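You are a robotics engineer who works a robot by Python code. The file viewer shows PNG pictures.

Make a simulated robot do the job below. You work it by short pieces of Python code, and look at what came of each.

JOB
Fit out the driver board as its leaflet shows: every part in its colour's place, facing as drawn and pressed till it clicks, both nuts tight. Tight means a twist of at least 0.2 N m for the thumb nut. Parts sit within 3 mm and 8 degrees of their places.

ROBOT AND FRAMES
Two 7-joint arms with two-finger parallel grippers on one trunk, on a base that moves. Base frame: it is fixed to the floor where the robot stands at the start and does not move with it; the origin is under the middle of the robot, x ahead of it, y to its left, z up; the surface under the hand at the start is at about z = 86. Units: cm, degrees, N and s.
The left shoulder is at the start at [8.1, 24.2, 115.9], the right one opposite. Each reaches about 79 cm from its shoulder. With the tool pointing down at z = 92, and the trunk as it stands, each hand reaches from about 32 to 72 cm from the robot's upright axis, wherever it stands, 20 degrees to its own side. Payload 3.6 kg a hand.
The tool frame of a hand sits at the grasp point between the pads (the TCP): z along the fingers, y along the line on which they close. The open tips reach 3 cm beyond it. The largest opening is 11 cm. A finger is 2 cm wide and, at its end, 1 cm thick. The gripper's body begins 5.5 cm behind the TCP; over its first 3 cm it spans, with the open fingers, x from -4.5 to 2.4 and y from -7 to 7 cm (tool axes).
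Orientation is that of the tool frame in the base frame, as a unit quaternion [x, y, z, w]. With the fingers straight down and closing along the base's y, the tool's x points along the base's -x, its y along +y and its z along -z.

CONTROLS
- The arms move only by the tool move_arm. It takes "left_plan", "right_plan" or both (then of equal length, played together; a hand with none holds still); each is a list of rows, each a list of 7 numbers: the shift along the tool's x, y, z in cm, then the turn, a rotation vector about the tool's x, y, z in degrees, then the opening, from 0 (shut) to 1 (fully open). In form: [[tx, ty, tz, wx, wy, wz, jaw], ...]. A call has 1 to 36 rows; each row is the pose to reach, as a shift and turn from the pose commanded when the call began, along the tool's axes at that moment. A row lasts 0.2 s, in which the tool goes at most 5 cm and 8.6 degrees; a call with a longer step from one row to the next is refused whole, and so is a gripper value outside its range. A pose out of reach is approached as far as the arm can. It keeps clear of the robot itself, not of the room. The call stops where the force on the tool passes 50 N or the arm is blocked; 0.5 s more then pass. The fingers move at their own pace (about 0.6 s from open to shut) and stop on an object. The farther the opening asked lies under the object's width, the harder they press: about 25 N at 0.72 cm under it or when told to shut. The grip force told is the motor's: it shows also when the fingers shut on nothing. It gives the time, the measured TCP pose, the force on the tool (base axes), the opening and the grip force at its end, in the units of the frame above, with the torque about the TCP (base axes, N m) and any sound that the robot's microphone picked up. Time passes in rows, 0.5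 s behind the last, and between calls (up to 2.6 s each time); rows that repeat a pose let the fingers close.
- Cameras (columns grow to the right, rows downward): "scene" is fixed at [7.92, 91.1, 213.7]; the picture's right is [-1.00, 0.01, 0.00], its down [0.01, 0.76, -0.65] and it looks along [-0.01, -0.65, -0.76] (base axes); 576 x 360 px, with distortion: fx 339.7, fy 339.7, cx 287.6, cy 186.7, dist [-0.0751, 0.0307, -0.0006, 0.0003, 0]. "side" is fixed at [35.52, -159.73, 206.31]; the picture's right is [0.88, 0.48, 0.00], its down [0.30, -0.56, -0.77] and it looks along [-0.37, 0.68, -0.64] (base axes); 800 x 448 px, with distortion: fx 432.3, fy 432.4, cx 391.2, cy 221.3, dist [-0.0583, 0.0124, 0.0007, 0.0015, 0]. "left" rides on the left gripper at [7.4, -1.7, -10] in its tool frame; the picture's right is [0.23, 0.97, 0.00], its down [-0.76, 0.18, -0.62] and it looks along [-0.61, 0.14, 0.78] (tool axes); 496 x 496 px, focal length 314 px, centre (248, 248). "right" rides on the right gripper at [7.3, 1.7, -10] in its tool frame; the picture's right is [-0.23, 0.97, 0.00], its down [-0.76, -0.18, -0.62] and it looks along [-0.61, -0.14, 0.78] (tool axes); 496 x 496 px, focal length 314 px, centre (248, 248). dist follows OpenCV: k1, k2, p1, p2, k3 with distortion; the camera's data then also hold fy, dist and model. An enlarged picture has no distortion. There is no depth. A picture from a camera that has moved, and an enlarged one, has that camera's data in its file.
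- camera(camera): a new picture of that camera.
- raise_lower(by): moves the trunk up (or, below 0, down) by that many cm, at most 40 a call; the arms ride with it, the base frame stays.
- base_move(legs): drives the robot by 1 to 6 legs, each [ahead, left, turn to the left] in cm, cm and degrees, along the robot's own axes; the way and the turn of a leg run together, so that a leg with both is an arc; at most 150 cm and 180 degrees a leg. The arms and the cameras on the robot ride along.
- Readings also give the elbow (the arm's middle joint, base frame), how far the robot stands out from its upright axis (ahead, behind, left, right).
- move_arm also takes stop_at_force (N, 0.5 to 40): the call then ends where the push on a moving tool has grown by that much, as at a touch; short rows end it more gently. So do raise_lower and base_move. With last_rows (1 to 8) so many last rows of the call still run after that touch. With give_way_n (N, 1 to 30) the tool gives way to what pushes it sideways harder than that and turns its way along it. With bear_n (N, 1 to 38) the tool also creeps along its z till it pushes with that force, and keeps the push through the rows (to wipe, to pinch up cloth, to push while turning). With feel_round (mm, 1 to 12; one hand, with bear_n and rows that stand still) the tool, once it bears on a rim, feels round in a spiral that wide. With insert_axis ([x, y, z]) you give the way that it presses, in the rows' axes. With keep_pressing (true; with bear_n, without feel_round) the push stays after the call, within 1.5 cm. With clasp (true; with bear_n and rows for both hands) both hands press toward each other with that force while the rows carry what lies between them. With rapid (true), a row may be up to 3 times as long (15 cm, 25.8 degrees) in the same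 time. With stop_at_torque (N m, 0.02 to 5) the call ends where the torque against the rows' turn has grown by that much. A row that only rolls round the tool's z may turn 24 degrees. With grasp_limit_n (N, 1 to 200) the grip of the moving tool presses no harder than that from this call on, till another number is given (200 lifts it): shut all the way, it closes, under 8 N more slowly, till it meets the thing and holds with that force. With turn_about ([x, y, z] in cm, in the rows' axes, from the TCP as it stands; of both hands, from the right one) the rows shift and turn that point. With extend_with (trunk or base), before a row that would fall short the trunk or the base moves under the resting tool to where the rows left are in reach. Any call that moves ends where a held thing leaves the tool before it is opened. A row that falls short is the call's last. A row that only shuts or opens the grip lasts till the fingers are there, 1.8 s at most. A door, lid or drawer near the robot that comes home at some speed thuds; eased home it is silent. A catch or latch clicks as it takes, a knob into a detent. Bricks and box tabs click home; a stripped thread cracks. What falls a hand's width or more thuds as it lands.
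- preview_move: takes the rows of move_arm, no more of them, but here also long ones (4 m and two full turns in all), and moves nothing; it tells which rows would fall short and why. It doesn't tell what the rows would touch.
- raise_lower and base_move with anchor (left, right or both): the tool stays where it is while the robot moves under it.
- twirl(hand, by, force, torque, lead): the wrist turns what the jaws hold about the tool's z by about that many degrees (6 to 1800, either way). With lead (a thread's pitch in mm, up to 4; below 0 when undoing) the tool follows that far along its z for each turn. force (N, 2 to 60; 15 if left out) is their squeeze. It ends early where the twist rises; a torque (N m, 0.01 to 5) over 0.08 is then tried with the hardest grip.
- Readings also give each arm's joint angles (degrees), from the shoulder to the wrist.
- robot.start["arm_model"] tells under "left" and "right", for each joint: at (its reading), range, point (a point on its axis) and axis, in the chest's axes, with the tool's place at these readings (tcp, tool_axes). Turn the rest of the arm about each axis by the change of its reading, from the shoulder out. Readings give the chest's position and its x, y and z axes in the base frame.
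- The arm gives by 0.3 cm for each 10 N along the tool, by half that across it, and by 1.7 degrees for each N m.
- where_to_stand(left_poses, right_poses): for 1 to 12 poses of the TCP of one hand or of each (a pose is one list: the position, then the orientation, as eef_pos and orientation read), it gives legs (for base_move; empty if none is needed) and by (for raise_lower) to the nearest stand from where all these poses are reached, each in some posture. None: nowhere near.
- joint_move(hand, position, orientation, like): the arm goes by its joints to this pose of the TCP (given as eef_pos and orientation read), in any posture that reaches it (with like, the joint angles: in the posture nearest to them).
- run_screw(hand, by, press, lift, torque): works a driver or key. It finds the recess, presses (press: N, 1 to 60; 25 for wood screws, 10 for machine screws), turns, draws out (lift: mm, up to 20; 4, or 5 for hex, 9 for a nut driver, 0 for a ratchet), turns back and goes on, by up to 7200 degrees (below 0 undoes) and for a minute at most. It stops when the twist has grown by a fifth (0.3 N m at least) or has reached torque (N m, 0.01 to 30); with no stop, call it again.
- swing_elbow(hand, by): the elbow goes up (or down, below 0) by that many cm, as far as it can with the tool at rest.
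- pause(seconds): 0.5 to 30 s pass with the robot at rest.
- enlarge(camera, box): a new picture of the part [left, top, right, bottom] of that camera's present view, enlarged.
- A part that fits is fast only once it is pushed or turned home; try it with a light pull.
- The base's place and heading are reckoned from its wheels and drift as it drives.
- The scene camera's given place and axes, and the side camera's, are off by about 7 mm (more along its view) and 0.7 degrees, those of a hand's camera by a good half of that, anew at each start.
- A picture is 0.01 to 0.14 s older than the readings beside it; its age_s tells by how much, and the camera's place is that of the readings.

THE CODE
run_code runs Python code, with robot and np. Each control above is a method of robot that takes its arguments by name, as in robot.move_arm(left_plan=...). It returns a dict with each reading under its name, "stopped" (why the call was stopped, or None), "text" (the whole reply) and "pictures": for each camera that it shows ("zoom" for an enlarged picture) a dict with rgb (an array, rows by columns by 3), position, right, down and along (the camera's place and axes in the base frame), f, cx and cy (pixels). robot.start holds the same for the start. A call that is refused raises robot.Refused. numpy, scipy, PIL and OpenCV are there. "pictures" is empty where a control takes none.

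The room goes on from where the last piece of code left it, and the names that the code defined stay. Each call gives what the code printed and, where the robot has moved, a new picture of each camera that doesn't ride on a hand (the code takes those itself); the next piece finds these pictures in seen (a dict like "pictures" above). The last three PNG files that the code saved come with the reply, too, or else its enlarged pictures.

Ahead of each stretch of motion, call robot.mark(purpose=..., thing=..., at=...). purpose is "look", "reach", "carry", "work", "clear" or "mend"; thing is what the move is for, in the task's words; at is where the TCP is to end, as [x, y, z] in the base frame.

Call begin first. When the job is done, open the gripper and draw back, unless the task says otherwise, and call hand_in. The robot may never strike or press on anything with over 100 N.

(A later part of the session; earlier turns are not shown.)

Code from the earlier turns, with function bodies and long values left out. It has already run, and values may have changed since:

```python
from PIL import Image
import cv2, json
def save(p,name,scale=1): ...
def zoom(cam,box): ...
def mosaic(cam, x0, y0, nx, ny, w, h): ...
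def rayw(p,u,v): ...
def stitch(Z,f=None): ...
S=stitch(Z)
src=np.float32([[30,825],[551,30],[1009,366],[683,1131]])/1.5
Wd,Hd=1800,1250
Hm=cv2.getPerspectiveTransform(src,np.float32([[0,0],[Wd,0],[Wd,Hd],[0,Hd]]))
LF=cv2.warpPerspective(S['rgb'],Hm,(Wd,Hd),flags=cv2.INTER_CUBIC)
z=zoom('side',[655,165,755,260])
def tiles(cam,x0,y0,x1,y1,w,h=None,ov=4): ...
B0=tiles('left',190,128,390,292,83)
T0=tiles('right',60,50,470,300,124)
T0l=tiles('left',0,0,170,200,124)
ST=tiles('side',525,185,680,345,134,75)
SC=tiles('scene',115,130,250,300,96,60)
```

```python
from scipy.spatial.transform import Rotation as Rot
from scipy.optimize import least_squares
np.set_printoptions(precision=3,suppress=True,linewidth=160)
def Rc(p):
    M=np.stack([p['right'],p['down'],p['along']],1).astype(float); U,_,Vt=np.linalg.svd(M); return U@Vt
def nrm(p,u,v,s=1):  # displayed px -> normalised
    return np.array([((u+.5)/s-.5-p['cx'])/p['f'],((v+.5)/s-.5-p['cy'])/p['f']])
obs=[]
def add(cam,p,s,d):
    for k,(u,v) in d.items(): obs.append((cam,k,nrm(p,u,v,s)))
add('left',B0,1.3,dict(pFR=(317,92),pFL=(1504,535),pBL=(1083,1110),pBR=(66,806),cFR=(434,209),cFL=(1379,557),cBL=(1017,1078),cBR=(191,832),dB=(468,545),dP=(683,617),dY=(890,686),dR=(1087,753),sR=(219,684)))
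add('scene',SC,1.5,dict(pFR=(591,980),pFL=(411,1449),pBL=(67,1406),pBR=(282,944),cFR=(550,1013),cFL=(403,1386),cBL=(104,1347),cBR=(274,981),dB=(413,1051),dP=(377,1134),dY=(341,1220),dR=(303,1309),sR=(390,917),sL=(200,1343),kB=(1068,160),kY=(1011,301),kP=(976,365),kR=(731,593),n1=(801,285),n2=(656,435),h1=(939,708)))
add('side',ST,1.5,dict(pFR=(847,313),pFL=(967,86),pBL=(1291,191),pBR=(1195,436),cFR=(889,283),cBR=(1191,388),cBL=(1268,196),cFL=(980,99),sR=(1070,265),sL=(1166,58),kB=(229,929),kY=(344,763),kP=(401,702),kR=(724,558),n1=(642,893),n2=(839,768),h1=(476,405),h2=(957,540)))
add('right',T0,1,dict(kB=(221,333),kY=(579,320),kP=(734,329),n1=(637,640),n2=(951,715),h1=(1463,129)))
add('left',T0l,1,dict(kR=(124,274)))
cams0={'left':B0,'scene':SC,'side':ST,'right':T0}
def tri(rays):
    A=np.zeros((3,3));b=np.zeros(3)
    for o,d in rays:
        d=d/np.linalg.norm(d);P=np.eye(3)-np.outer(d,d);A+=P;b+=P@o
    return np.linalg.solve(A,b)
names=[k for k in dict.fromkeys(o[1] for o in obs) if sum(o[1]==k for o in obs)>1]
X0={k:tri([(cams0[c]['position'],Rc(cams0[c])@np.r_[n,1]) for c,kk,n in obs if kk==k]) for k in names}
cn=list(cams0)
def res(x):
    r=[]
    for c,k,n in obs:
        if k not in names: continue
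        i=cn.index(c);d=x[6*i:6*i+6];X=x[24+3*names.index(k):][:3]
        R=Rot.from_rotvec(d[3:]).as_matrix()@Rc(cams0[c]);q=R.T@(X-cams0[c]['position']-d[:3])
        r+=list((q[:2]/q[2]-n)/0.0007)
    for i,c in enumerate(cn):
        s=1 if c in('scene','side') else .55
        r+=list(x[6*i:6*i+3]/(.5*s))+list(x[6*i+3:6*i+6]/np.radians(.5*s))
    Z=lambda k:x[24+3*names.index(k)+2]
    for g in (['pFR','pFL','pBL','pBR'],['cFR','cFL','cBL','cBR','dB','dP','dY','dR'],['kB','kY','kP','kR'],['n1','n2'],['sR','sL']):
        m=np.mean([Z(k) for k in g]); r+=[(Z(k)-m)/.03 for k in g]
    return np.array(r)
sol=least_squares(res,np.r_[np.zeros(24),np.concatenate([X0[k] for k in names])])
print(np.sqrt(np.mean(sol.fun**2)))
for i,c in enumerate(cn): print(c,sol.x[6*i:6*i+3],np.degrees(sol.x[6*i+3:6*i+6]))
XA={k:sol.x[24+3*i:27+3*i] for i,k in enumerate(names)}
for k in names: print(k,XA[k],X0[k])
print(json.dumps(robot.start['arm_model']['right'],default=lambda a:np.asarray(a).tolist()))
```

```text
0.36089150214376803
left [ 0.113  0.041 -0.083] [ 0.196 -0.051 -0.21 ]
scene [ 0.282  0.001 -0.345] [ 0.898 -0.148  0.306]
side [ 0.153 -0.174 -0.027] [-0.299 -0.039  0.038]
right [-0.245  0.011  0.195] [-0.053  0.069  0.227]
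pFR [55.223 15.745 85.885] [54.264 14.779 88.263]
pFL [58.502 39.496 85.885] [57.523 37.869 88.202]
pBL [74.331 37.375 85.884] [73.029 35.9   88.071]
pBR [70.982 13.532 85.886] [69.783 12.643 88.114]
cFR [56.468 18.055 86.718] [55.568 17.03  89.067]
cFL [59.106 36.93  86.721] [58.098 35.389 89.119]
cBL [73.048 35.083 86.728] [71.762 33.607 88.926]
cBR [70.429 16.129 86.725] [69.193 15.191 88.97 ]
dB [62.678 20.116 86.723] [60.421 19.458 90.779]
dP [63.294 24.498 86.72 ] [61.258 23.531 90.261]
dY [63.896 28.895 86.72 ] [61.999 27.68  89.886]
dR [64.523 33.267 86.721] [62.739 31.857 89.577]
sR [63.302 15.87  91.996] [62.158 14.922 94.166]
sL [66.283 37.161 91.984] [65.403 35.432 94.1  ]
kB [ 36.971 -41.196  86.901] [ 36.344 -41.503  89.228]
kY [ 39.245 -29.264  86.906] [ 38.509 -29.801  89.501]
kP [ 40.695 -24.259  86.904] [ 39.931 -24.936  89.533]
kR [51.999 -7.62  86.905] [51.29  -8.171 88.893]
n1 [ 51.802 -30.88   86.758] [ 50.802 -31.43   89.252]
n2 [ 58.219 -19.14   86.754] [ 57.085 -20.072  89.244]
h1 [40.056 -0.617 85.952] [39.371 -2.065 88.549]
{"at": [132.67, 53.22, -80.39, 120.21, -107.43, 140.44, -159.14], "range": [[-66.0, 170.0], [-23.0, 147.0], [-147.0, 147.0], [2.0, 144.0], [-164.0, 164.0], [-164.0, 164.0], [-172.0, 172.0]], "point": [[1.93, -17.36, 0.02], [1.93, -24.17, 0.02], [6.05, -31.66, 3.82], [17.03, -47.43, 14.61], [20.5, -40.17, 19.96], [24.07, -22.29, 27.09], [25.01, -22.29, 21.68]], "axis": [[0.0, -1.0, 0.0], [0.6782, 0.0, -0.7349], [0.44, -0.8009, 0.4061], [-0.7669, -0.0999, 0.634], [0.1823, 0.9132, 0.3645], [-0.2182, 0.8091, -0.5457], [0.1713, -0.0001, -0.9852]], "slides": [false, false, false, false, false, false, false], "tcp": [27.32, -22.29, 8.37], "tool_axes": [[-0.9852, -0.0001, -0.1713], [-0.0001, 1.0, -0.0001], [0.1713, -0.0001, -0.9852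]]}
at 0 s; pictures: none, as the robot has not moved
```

```python
CORR={c:sol.x[6*i:6*i+6].copy() for i,c in enumerate(cn)}
def fixed(p,c):
    q=dict(p);d=CORR[c];R=Rot.from_rotvec(d[3:]).as_matrix()@Rc(p)
    q.update(position=np.asarray(p['position'])+d[:3],right=R[:,0],down=R[:,1],along=R[:,2]);return q
def proj(p,X):
    q=(np.asarray(X,float)-p['position'])@Rc(p)
    return np.stack([q[...,0]/q[...,2]*p['f']+p['cx'],q[...,1]/q[...,2]*p['f']+p['cy']],-1)
def onz(p,u,v,z,s=1):
    d=Rc(p)@np.r_[nrm(p,u,v,s),1];return p['position']+d*(z-p['position'][2])/d[2]
def ortho(p,c,z,hx,hy,ppc=40,yaw=0,grid=1,lab=True):
    # top view: up = +x(rotated by yaw), left = +y
    H=int(2*hx*ppc);W=int(2*hy*ppc)
    a=hx-(np.arange(H)+.5)/ppc;b=hy-(np.arange(W)+.5)/ppc
    A,B=np.meshgrid(a,b,indexing='ij');cs,sn=np.cos(np.radians(yaw)),np.sin(np.radians(yaw))
    X=np.stack([c[0]+A*cs-B*sn,c[1]+A*sn+B*cs,np.full_like(A,z)],-1)
    uv=proj(p,X).astype(np.float32)
    im=cv2.remap(np.ascontiguousarray(p['rgb']),uv[...,0],uv[...,1],cv2.INTER_CUBIC)
    if grid:
        for g in np.arange(-np.floor(hx/grid)*grid,hx,grid):
            y=int((hx-g)*ppc);cv2.line(im,(0,y),(8,y),(255,255,0),1)
            if lab: cv2.putText(im,'%g'%round(g+(c[0] if yaw==0 else 0),1),(10,y+4),0,.4,(255,255,0),1)
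        for g in np.arange(-np.floor(hy/grid)*grid,hy,grid):
            x=int((hy-g)*ppc);cv2.line(im,(x,0),(x,8),(255,255,0),1)
            if lab: cv2.putText(im,'%g'%round(g+(c[1] if yaw==0 else 0),1),(x-10,20),0,.4,(255,255,0),1)
    return im
def sv(im,n): Image.fromarray(im).save(n)
T0c=fixed(T0,'right');B0c=fixed(B0,'left');STc=fixed(ST,'side');SCc=fixed(SC,'scene')
sv(ortho(T0c,(53,-22),87,22,28,28,grid=2),'a.png')
sv(ortho(STc,(53,-22),87,22,28,28,grid=2),'b.png')
bc=np.mean([XA[k] for k in('cFR','cFL','cBL','cBR')],0);print(bc)
byaw=-7.9
sv(ortho(B0c,bc,87.5,9,13,60,yaw=byaw),'c.png')
def qdown(yaw): return (Rot.from_euler('z',yaw,degrees=True)*Rot.from_quat([0,1,0,0])).as_quat()
P=lambda x,y,z,yaw:[x,y,z]+list(map(float,qdown(yaw)))
print(robot.where_to_stand(right_poses=[P(71,32,90,0),P(69,19,90,0),P(38,-44,89,0),P(68,-45,89,0),P(40,-10,89,0)])['text'])
print(robot.where_to_stand(right_poses=[P(71,32,90,0),P(69,19,90,0),P(58,20,90,0)])['text'])
print(robot.where_to_stand(left_poses=[P(71,32,90,0),P(69,19,90,0),P(58,20,90,0)])['text'])
```

```text
[64.763 26.549 86.723]
legs: None
by: None
legs: [[7.5, 22.5, 0.0], [0.0, 0.0, 30.0]]
by: -10.0
legs: [[7.5, 7.5, 0.0], [0.0, 0.0, -15.0]]
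by: -10.0
at 0 s; pictures: scene, side, a.png, b.png, c.png
```

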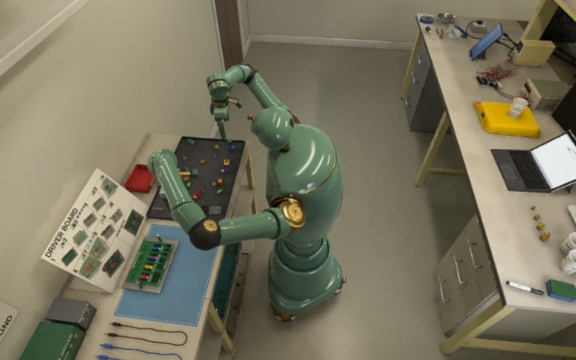

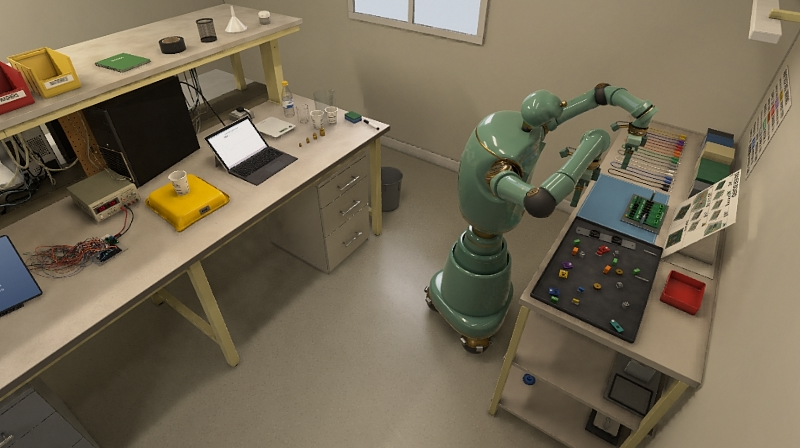

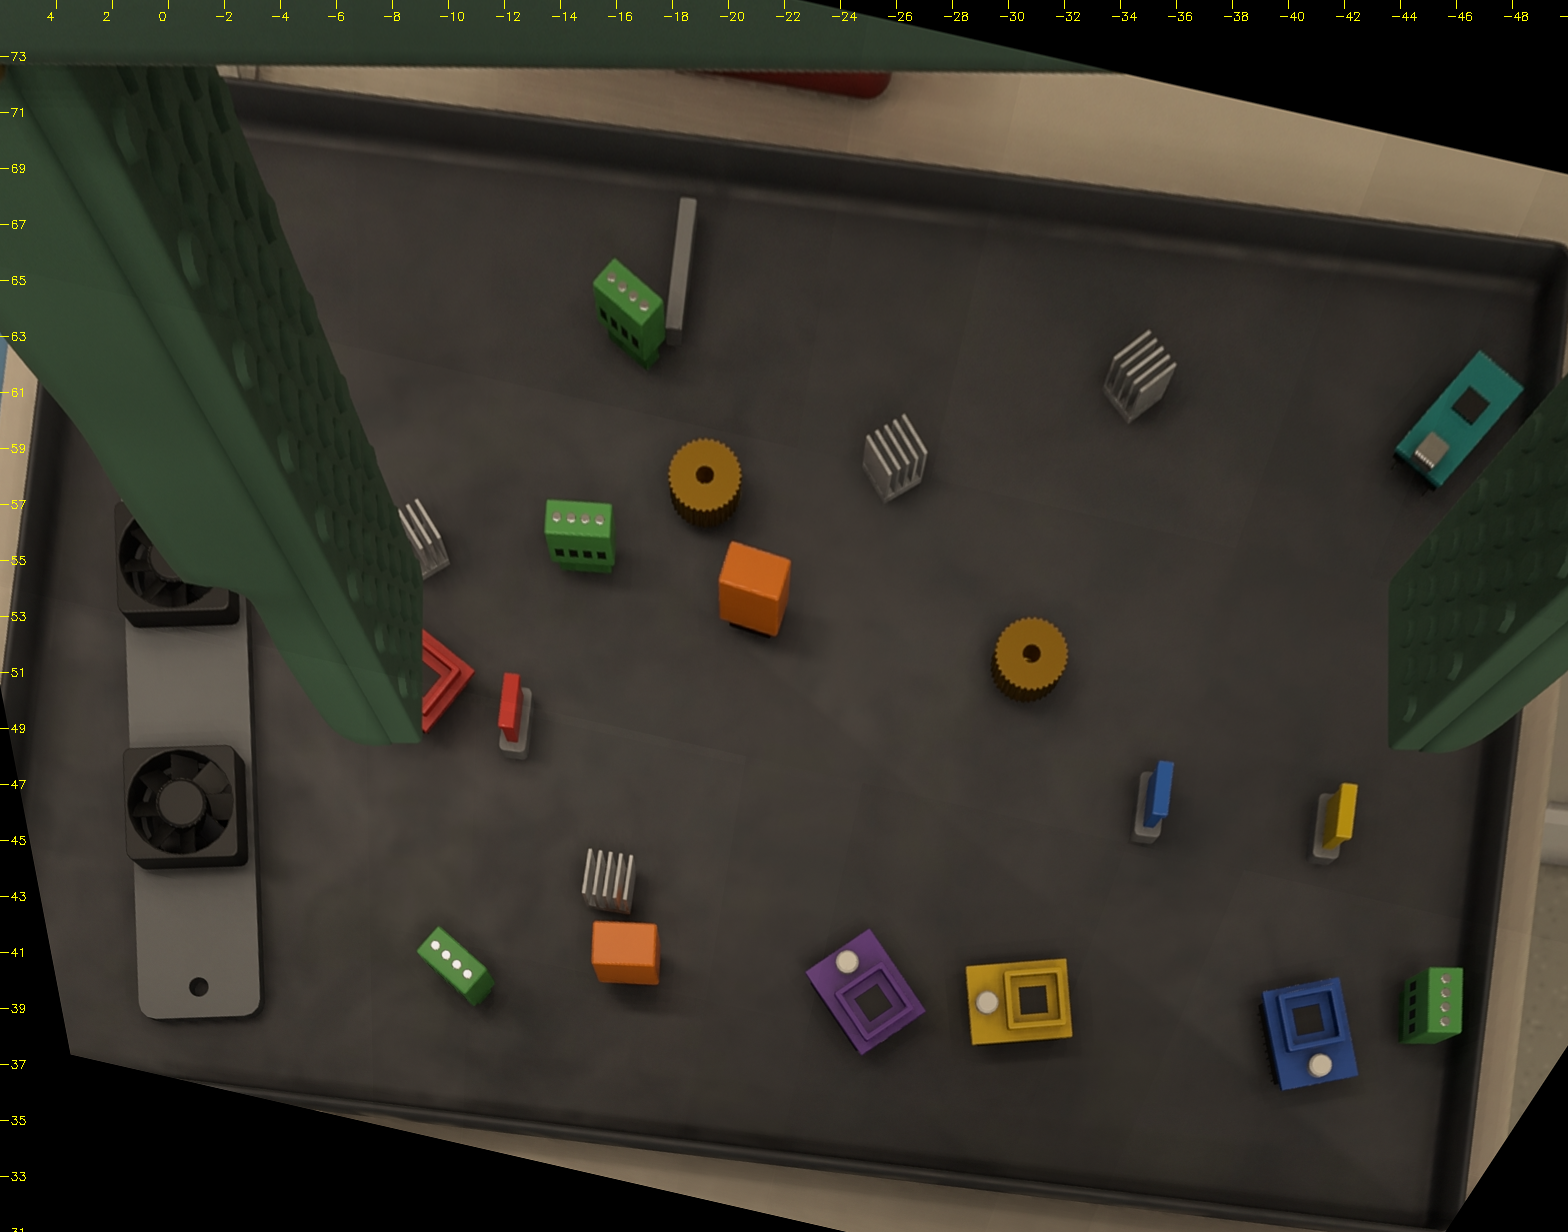

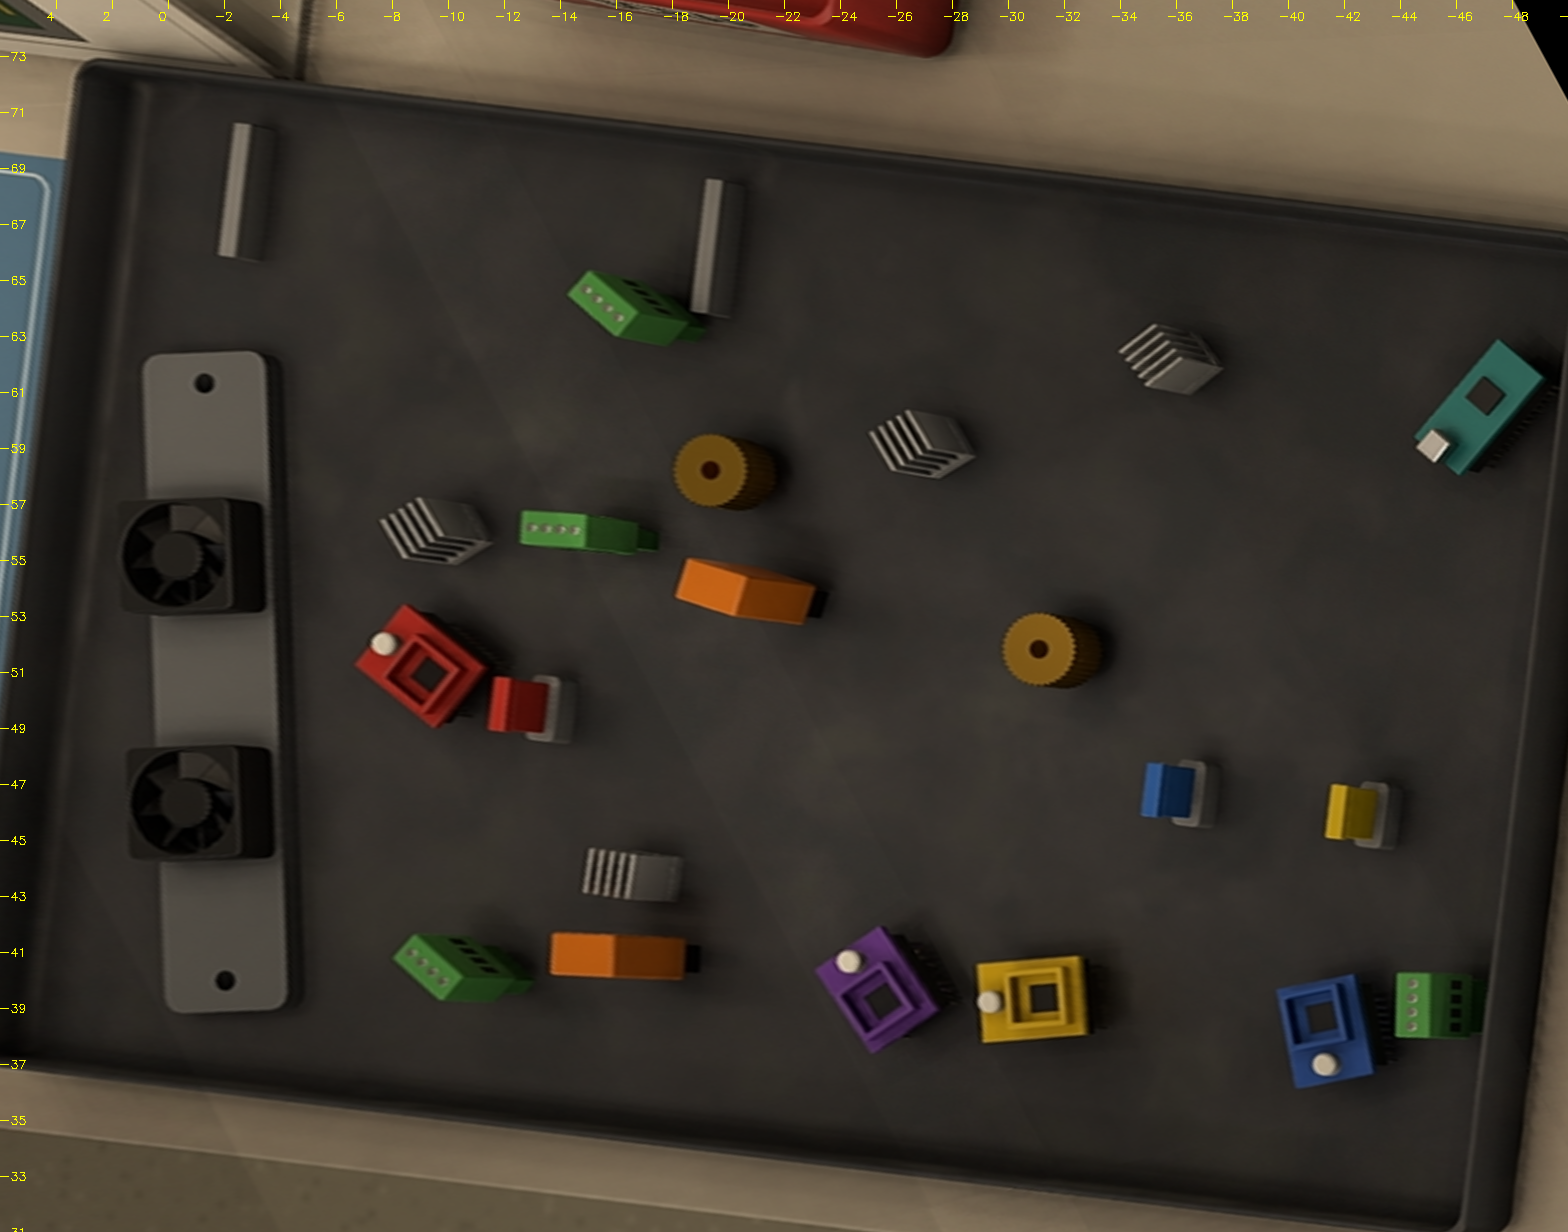

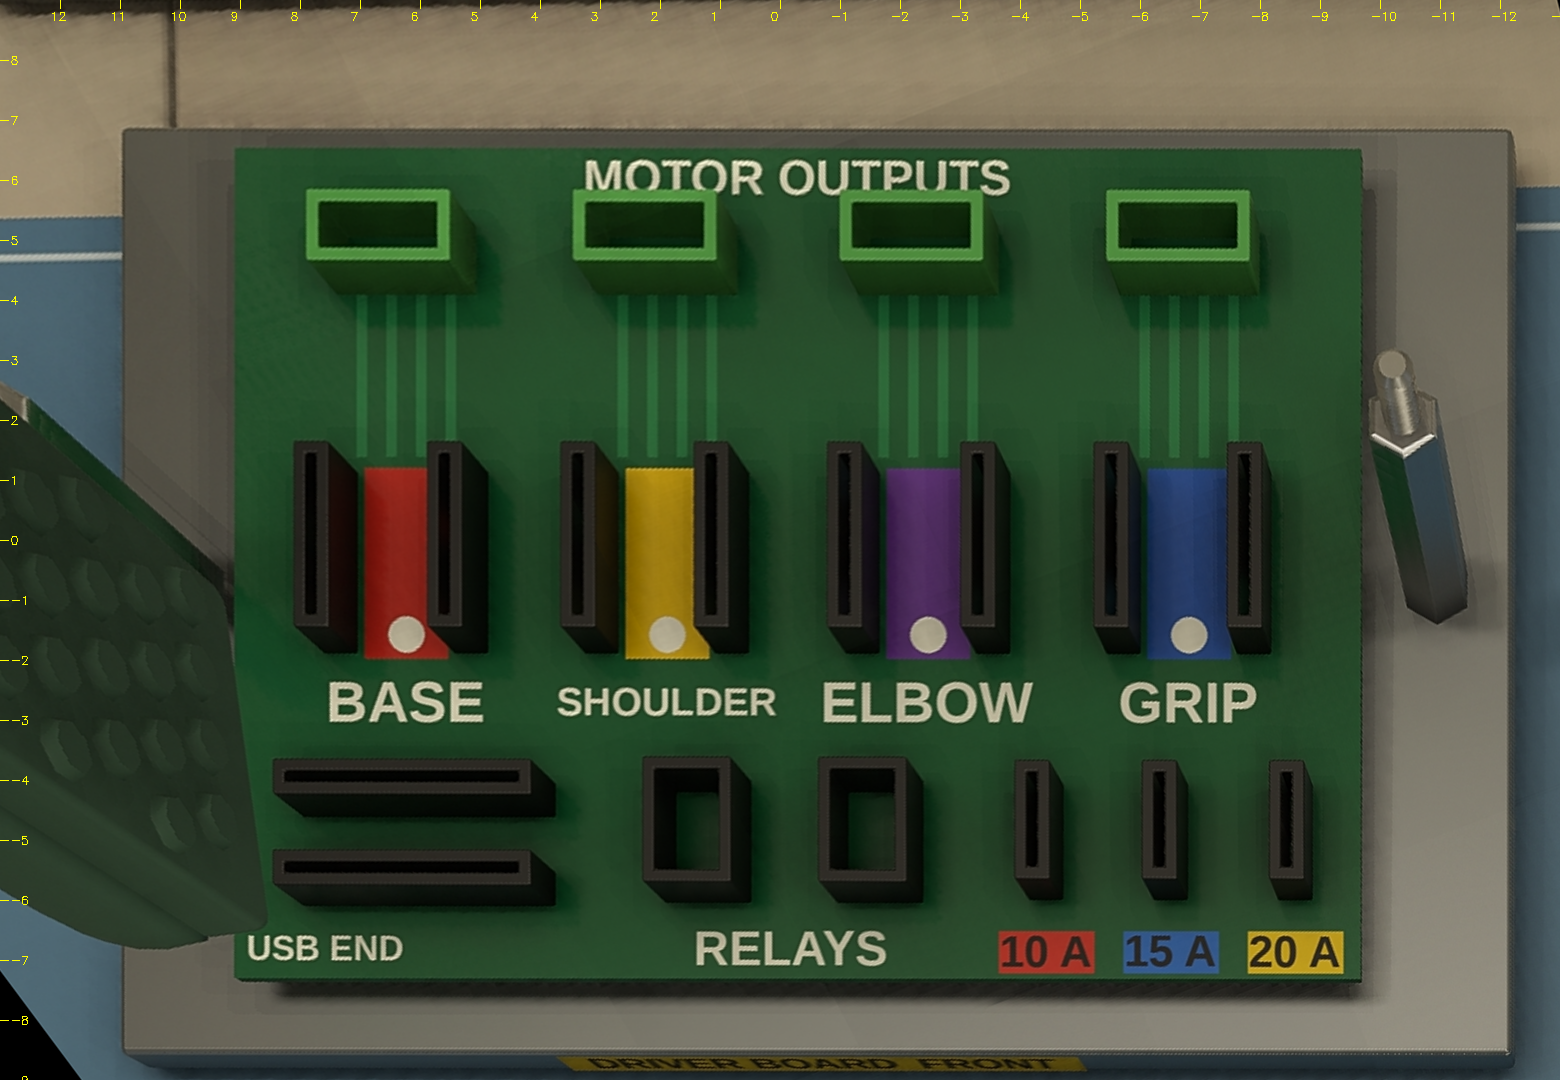

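```python
SB=zoom('side',[380,215,700,448]); save(SB,'a.png',2); print(SB['f'],SB['cx'],SB['cy'])
CB=zoom('scene',[170,190,390,360]); save(CB,'b.png',2.5); print(CB['f'],CB['cx'],CB['cy'])
zc=fixed(z,'side');Sc=fixed(S,'scene')
def ray(p,u,v,s=1): return (np.asarray(p['position'],float),Rc(p)@np.r_[nrm(p,u,v,s),1])
for a,b in (((30,825),(866,30)),((551,30),(820,408)),((1009,366),(283,652)),((683,1131),(390,290))):
    print(tri([ray(Sc,*a,1.5),ray(zc,*b,1.5)]))
```

```text
801.0 113.9 12.1
696.8 304.2 -6.9
[ 92.645  37.971 111.606]
[ 87.582  -3.974 111.646]
[73.073 -2.32  86.374]
[77.629 39.856 85.492]
at 0 s; pictures: a.png, b.png
```

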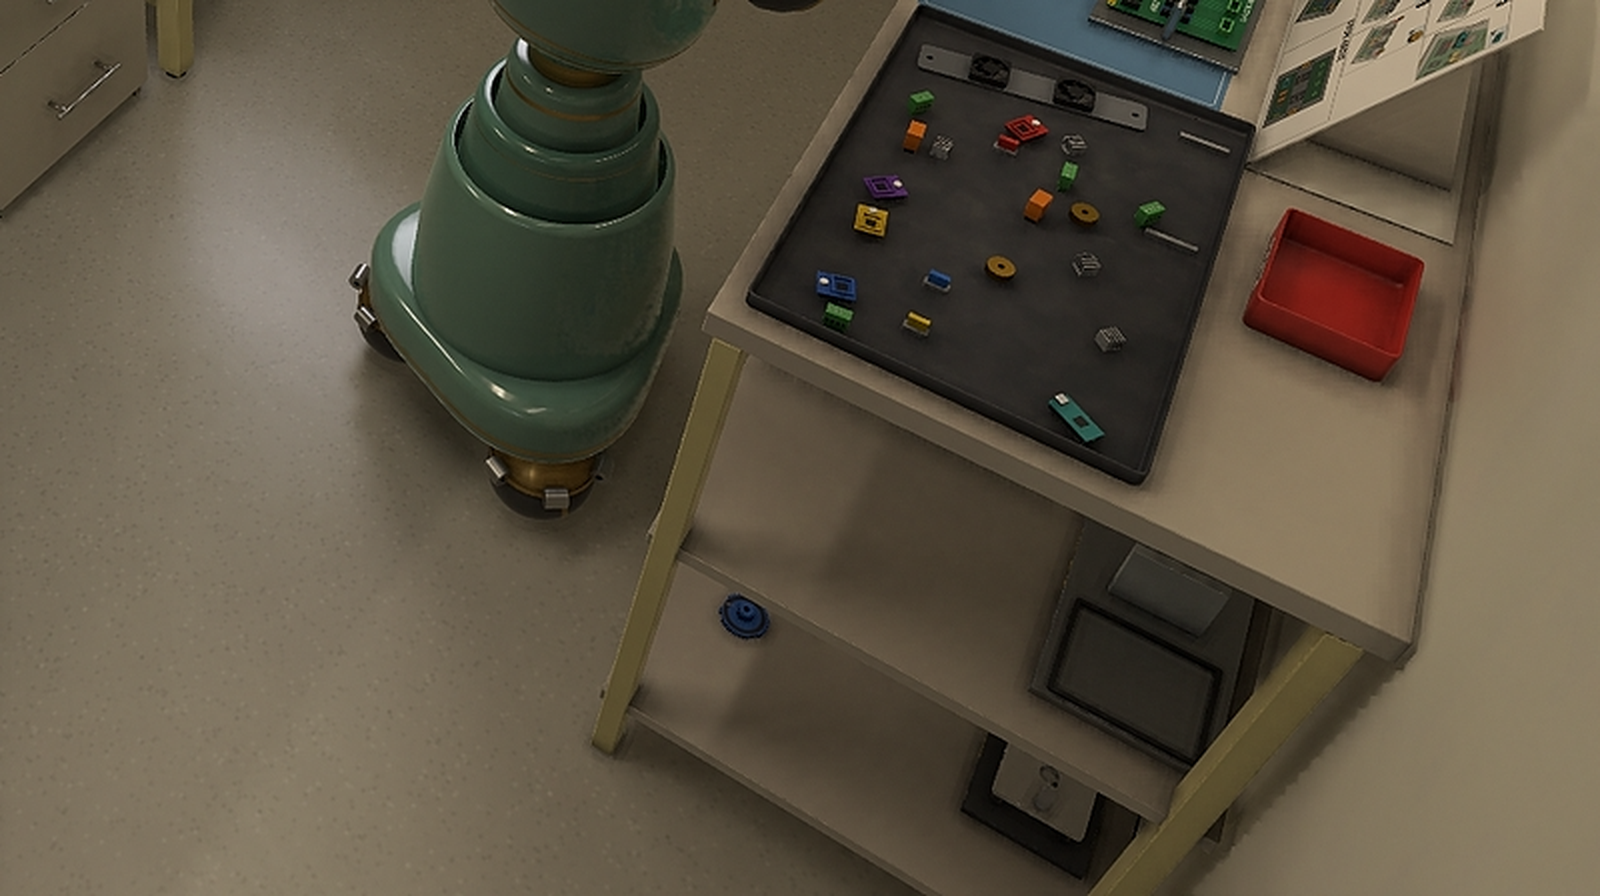

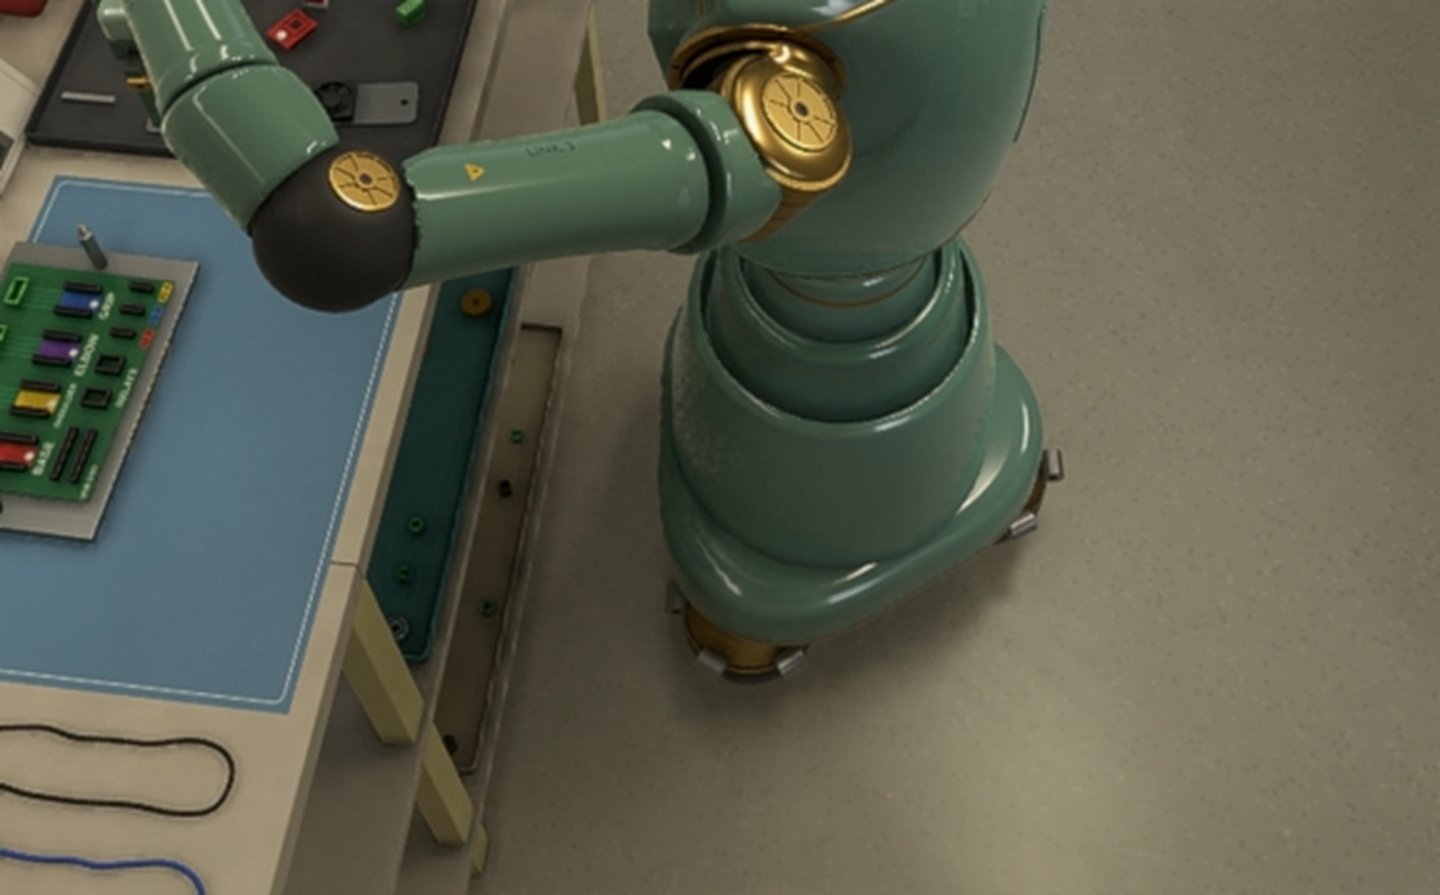

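```python
SBc=fixed(SB,'side');CBc=fixed(CB,'scene')
print('ball R',onz(SBc,546,470,8,2),'ball rear',onz(SBc,395,320,8,2), 'ball L',onz(CBc,745,625,8,2.5))
print('rollers',onz(SBc,602,468,11,2),onz(SBc,556,498,11,2),onz(SBc,497,467,11,2),onz(SBc,359,275,11,2),onz(CBc,676,597,11,2.5),onz(CBc,1052,464,11,2.5))
print('table corner',onz(SBc,705,312,85.3,2),onz(SBc,897,0,85.3,2),onz(CBc,357,565,85.3,2.5),onz(CBc,270,893,85.3,2.5))
print('leg foot',onz(SBc,593,745,0,2),onz(SBc,612,755,0,2),onz(CBc,480,872,0,2.5))
print('skirt front',onz(CBc,660,420,40,2.5),onz(CBc,659,500,20,2.5))
AM=robot.start['arm_model']
def fk(q,hand='right',all=False):
    m=AM[hand];R=np.eye(3);t=np.zeros(3);pts=[];axs=[]
    for i in range(7):
        p=np.array(m['point'][i]);a=np.array(m['axis'][i]);a=a/np.linalg.norm(a)
        pts.append(R@p+t);axs.append(R@a)
        Ri=Rot.from_rotvec(a*np.radians(q[i]-m['at'][i])).as_matrix()
        t=t+R@(p-Ri@p);R=R@Ri
    P=R@np.array(m['tcp'])+t;T=R@np.array(m['tool_axes']).T
    return (P,T,np.array(pts),np.array(axs)) if all else (P,T)
CH=np.array(robot.start['chest axes']).T;CP=np.array(robot.start['chest position'])
p,T=fk(robot.start['right_joint angles']);print(CP+CH@p,CH@T)
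for pos in ([75,-24,90],[80,-24,90],[85,-24,90],[90,-24,90]):
    print(pos,robot.where_to_stand(right_poses=[P(*pos,0)])['text'].replace('\n',' '))
def rows_to(cur_p,cur_q,ps,qs,jaws):
    R0=Rot.from_quat(cur_q);out=[]
    for p,q,j in zip(ps,qs,jaws):
        out.append(list(map(float,np.r_[R0.inv().apply(np.array(p)-cur_p),np.degrees((R0.inv()*Rot.from_quat(q)).as_rotvec()),j])))
    return out
st=robot.start
for pos in ([67,-24,90],[70,-24,90],[75,-24,90],[80,-24,90]):
    print(pos,robot.preview_move(right_plan=rows_to(np.array(st['right_eef_pos']),st['right_orientation'],[pos],[qdown(0)],[1]))['text'])
```

```text
ball R [ 10.567 -18.184   8.   ] ball rear [-19.941  -3.168   8.   ] ball L [10.137 18.929  8.   ]
rollers [ 17.855 -16.207  11.   ] [ 13.761 -24.033  11.   ] [  4.625 -23.183  11.   ] [-27.912   0.151  11.   ] [18.162 16.672 11.   ] [-27.563   0.615  11.   ]
table corner [ 27.736 -49.074  85.3  ] [34.666  9.216 85.3  ] [38.425 41.419 85.3  ] [41.084 63.633 85.3  ]
leg foot [ 29.373 -49.471   0.   ] [ 31.967 -49.561   0.   ] [39.86 43.37  0.  ]
skirt front [18.916  8.296 40.   ] [19.964  8.691 20.   ]
[ 34.572 -22.166 119.799] [[-1. -0.  0.]
 [-0.  1.  0.]
 [-0.  0. -1.]]
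[75, -24, 90] legs: [[7.5, 7.5, 0.0], [0.0, 0.0, 30.0]] by: -10.0
[80, -24, 90] legs: [[7.5, 7.5, 0.0], [0.0, 0.0, 30.0]] by: -10.0
[85, -24, 90] legs: None by: None
[90, -24, 90] legs: [[52.5, -82.5, 0.0], [0.0, 0.0, 90.0]] by: -10.0
[67, -24, 90] right hand would fall short: row 1 (row 1: joint 7 at its end (1 is at the shoulder); short by 7.7 cm and 0.0 degrees; another posture of the arm reaches the last pose; with extend_with the robot looks for a place from which the rows are in reach)
[70, -24, 90] right hand would fall short: row 1 (row 1: joint 7 at its end (1 is at the shoulder); short by 12.0 cm and 0.0 degrees; the last pose is in reach with the trunk moved by -5.0 cm; with extend_with the robot looks for a place from which the rows are in reach)
[75, -24, 90] right hand would fall short: row 1 (row 1: joint 7 at its end (1 is at the shoulder); short by 19.0 cm and 0.0 degrees; the last pose is in reach with the trunk moved by -20.0 cm; with extend_with the robot looks for a place from which the rows are in reach)
[80, -24, 90] right hand would fall short: row 1 (row 1: joint 7 at its end (1 is at the shoulder); short by 25.7 cm and 0.0 degrees; no clear posture reaches the last pose from here; it does with the base 20.0 cm ahead and 0.0 to the left; with extend_with the robot looks for a place from which the rows are in reach)
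at 0 s; pictures: scene, side
```

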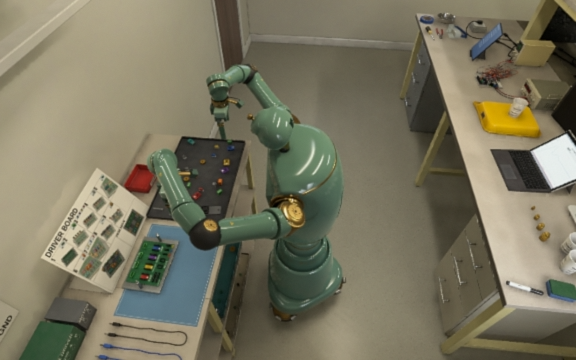

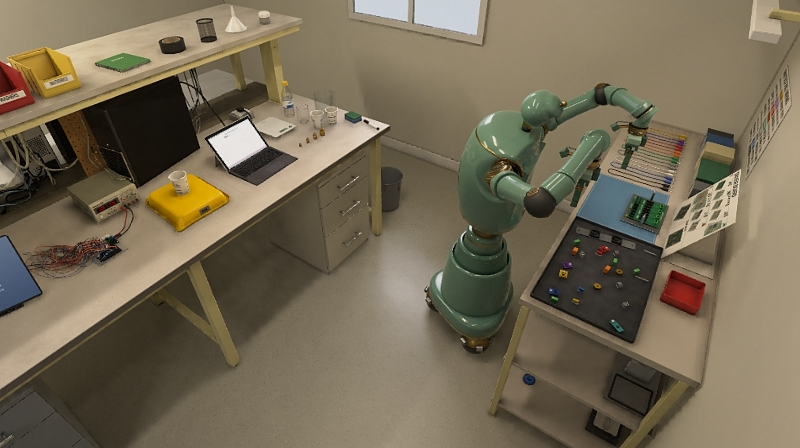

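```python
m=AM['right'];LIM=np.array(m['range'])
_P=np.array(m['point']);_A=np.array(m['axis']);_A/=np.linalg.norm(_A,axis=1)[:,None];_AT=np.array(m['at']);_TA=np.array(m['tool_axes']).T;_TC=np.array(m['tcp'])
_K=np.array([[[0,-a[2],a[1]],[a[2],0,-a[0]],[-a[1],a[0],0]] for a in _A]);_K2=_K@_K
def fkb(Q):
    n=len(Q);R=np.tile(np.eye(3),(n,1,1));t=np.zeros((n,3));pts=[];axs=[]
    for i in range(7):
        pts.append(R@_P[i]+t);axs.append(R@_A[i]);th=np.radians(Q[:,i]-_AT[i])[:,None,None]
        Ri=np.eye(3)+np.sin(th)*_K[i]+(1-np.cos(th))*_K2[i]
        t=t+np.einsum('nij,nj->ni',R,_P[i]-Ri@_P[i]);R=R@Ri
    return R@_TC+t,R@_TA,np.stack(pts,1),np.stack(axs,1)
def ikb(p,T,n=300,seed=0,lim=LIM,Q=None):
    rg=np.random.default_rng(seed)
    if Q is None: Q=rg.uniform(lim[:,0],lim[:,1],(n,7))
    for it in range(70):
        Pp,Tt,pts,axs=fkb(Q)
        e=np.c_[(p-Pp)/30,Rot.from_matrix(T@Tt.transpose(0,2,1)).as_rotvec()]
        J=np.concatenate([np.cross(axs,Pp[:,None]-pts)/30,axs],2).transpose(0,2,1)
        dq=np.einsum('nji,nj->ni',J,np.linalg.solve(J@J.transpose(0,2,1)+2e-3*np.eye(6),e[...,None])[...,0])
        dq*=np.minimum(1,.5/np.abs(dq).max(1).clip(1e-9))[:,None]
        Q=np.clip(Q+np.degrees(dq),lim[:,0],lim[:,1])
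    ok=np.linalg.norm(e,axis=1)<3e-3
    return Q[ok],pts[ok]
def tochest(pos,yaw,stand,cp=CP,ch=CH):
    Rb=Rot.from_euler('z',stand[2],degrees=True).as_matrix()
    pb=Rb.T@(np.array(pos,float)-[stand[0],stand[1],0]);Tb=Rb.T@Rot.from_quat(qdown(yaw)).as_matrix()
    return ch.T@(pb-cp),ch.T@Tb
def survey(pos,yaw,stand):
    lim=LIM.copy();lim[6]=[-400,400]
    Q,pts=ikb(*tochest(pos,yaw,stand),lim=lim,n=400)
    if not len(Q): print(pos,yaw,'none');return
    Q[:,6]=(Q[:,6]+180)%360-180
    E=(pts[:,3]@CH.T+CP)
    print(pos,yaw)
    for sg in (1,-1):
        for ez in (100,108,116,124,132):
            k=np.where((np.sign(Q[:,5])==sg)&(abs(E[:,2]-ez)<3)&(Q[:,2]<20))[0]
            if len(k): i=k[np.argmin(abs(E[k,2]-ez))];print('   ',Q[i].round(0),E[i].round(0))
stand=(8,15,25)
for pos,yaw in (((71,32.4,92),82),((58,20,92),82),((56,-15,90),0),((40.6,-10,90),0),((39,-45,90),-45),((60,-46,90),-40)):
    survey(pos,yaw,stand)
```

```text
(71, 32.4, 92) 82
    [  84.    4.  -59.   42. -164.  120.  114.] [ 39. -24. 109.]
    [ 102.    6. -111.   42. -101.   93.  129.] [ 39. -25. 116.]
    [  82.    3.  -51.   42.   93. -124.   16.] [ 38. -23. 108.]
    [ 104.    5. -116.   42.  139.  -91.    3.] [ 39. -24. 117.]
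(58, 20, 92) 82
    [  80.   39.  -74.  107. -145.  120.  147.] [ 33. -41. 108.]
    [  99.   40.  -97.  107. -124.   99.  160.] [ 34. -42. 115.]
    [ 119.   33. -125.  107. -101.   75.  169.] [ 34. -39. 123.]
    [ 134.   20. -147.  107.  -75.   51.  168.] [ 34. -33. 131.]
    [  61.   30.  -48.  107.  128. -156.   68.] [ 31. -38. 100.]
    [  81.   39.  -75.  107.  118. -120.   49.] [ 33. -42. 108.]
    [ 101.   40. -100.  107.  117.  -97.   40.] [ 34. -42. 116.]
    [ 121.   33. -127.  107.  121.  -73.   29.] [ 34. -39. 124.]
    [ 134.   20. -147.  107.  132.  -51.   15.] [ 34. -33. 131.]
(56, -15, 90) 0
    [ 162.  122. -145.  124. -164.  137.  167.] [  3. -51. 101.]
    [ 142.  111. -136.  124. -142.  114. -174.] [  3. -54. 108.]
    [  94.  103.  -99.  124. -125.   92. -161.] [  4. -55. 116.]
    [  35.  108.  -51.  124. -110.   71. -152.] [  7. -54. 123.]
    [   2.  123.  -34.  124.  -90.   45. -147.] [ 13. -51. 131.]
    [ 165.  125. -146.  124.  122. -143.   94.] [  3. -51. 100.]
    [ 151.  115. -141.  124.  115. -123.   84.] [  3. -53. 105.]
    [ 94. 103. -99. 124. 110. -92.  74.] [  4. -55. 116.]
    [ 24. 111. -44. 124. 110. -64.  65.] [  8. -54. 126.]
    [  3. 123. -35. 124. 113. -45.  57.] [ 12. -51. 131.]
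(40.6, -10, 90) 0 none
(39, -45, 90) -45
    [ 132.  147.  -95.   97. -164.  133.  149.] [-12. -44. 103.]
    [ 118.  145.  -99.   97. -142.  114.  164.] [-14. -44. 108.]
    [  98.  142. -103.   97. -117.   91.  177.] [-15. -45. 116.]
    [  75.  138. -106.   97.  -91.   67. -177.] [-11. -47. 124.]
    [  32.  129. -104.   97.  -31.   37.  160.] [  1. -50. 132.]
    [ 121.  146.  -98.   97.  113. -119.   62.] [-14. -44. 107.]
    [  94.  141. -103.   97.  118.  -87.   50.] [-14. -46. 117.]
    [  76.  138. -105.   97.  125.  -67.   40.] [-12. -47. 124.]
    [   8.  126.  -99.   97. -153.  -37.  -32.] [  8. -51. 132.]
(60, -46, 90) -40
    [ 155.  112. -125.   58. -154.  118.  157.] [  4. -54. 107.]
    [  90.  103. -100.   58. -103.   89.  173.] [  4. -55. 116.]
    [-13. 112. -55.  58. -29.  62. 158.] [ 13. -54. 124.]
    [ 152.  111. -125.   58.  107. -115.   56.] [  4. -54. 108.]
    [  90.  103. -100.   58.  129.  -89.   45.] [  4. -55. 116.]
    [ -32.  118.  -56.   58. -150.  -62.   -1.] [ 18. -53. 124.]
at 0 s; pictures: none, as the robot has not moved
```

```python
import re
def pv(pos,yaw):
    t=robot.preview_move(right_plan=rows_to(np.array(st['right_eef_pos']),st['right_orientation'],[pos],[qdown(yaw)],[1]))['text']
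    mm=re.search(r'trunk moved by (\S+)',t)
    return mm.group(1) if mm else ('posture' if 'another posture' in t else ('none' if 'short' in t else 'ok'))
print([(x,pv([x,-24,90],-60)) for x in np.arange(66,80,1.)])
print([(x,pv([x,-24,80],-60)) for x in np.arange(64,80,1.)])
print([(y,pv([12,y,90],-120)) for y in np.arange(-82,-88,-1.)])
TB=zoom('side',[420,80,660,260]); save(TB,'a.png',1.5);TBc=fixed(TB,'side')
TC=zoom('scene',[190,60,400,270]); save(TC,'b.png',2);TCc=fixed(TC,'scene')
def overlay(p,polys,s=1,col=(255,255,0),im=None):
    if im is None: im=cv2.resize(p['rgb'],None,fx=s,fy=s,interpolation=cv2.INTER_CUBIC)
    for pl in polys:
        uv=(proj(p,np.array(pl))+.5)*s-.5
        cv2.polylines(im,[np.round(uv*16).astype(np.int32)],False,col,1,cv2.LINE_AA,4)
    return im
gl=[[[x,0,z] for z in (60,130)] for x in (0,10,20,30)]+[[[x,0,z] for x in (0,30)] for z in range(60,131,10)]
sv(overlay(TBc,gl,1.5),'a.png');sv(overlay(TCc,gl,2),'b.png')
```

```text
[(np.float64(66.0), 'ok'), (np.float64(67.0), 'ok'), (np.float64(68.0), 'ok'), (np.float64(69.0), '-15.0'), (np.float64(70.0), '-5.0'), (np.float64(71.0), '-10.0'), (np.float64(72.0), '-10.0'), (np.float64(73.0), '-15.0'), (np.float64(74.0), '-15.0'), (np.float64(75.0), '-20.0'), (np.float64(76.0), '-25.0'), (np.float64(77.0), '-15.0;'), (np.float64(78.0), '-15.0;'), (np.float64(79.0), '-15.0;')]
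[(np.float64(64.0), 'ok'), (np.float64(65.0), 'ok'), (np.float64(66.0), 'ok'), (np.float64(67.0), '-10.0'), (np.float64(68.0), '-15.0'), (np.float64(69.0), '-15.0'), (np.float64(70.0), '-15.0'), (np.float64(71.0), '-20.0'), (np.float64(72.0), '-20.0'), (np.float64(73.0), '-25.0'), (np.float64(74.0), '-25.0'), (np.float64(75.0), '-20.0'), (np.float64(76.0), '-20.0'), (np.float64(77.0), '-25.0'), (np.float64(78.0), '-25.0'), (np.float64(79.0), '-15.0;')]
[(np.float64(-82.0), 'ok'), (np.float64(-83.0), 'ok'), (np.float64(-84.0), 'ok'), (np.float64(-85.0), 'none'), (np.float64(-86.0), 'none'), (np.float64(-87.0), 'none')]
at 0 s; pictures: scene, side, a.png, b.png
```

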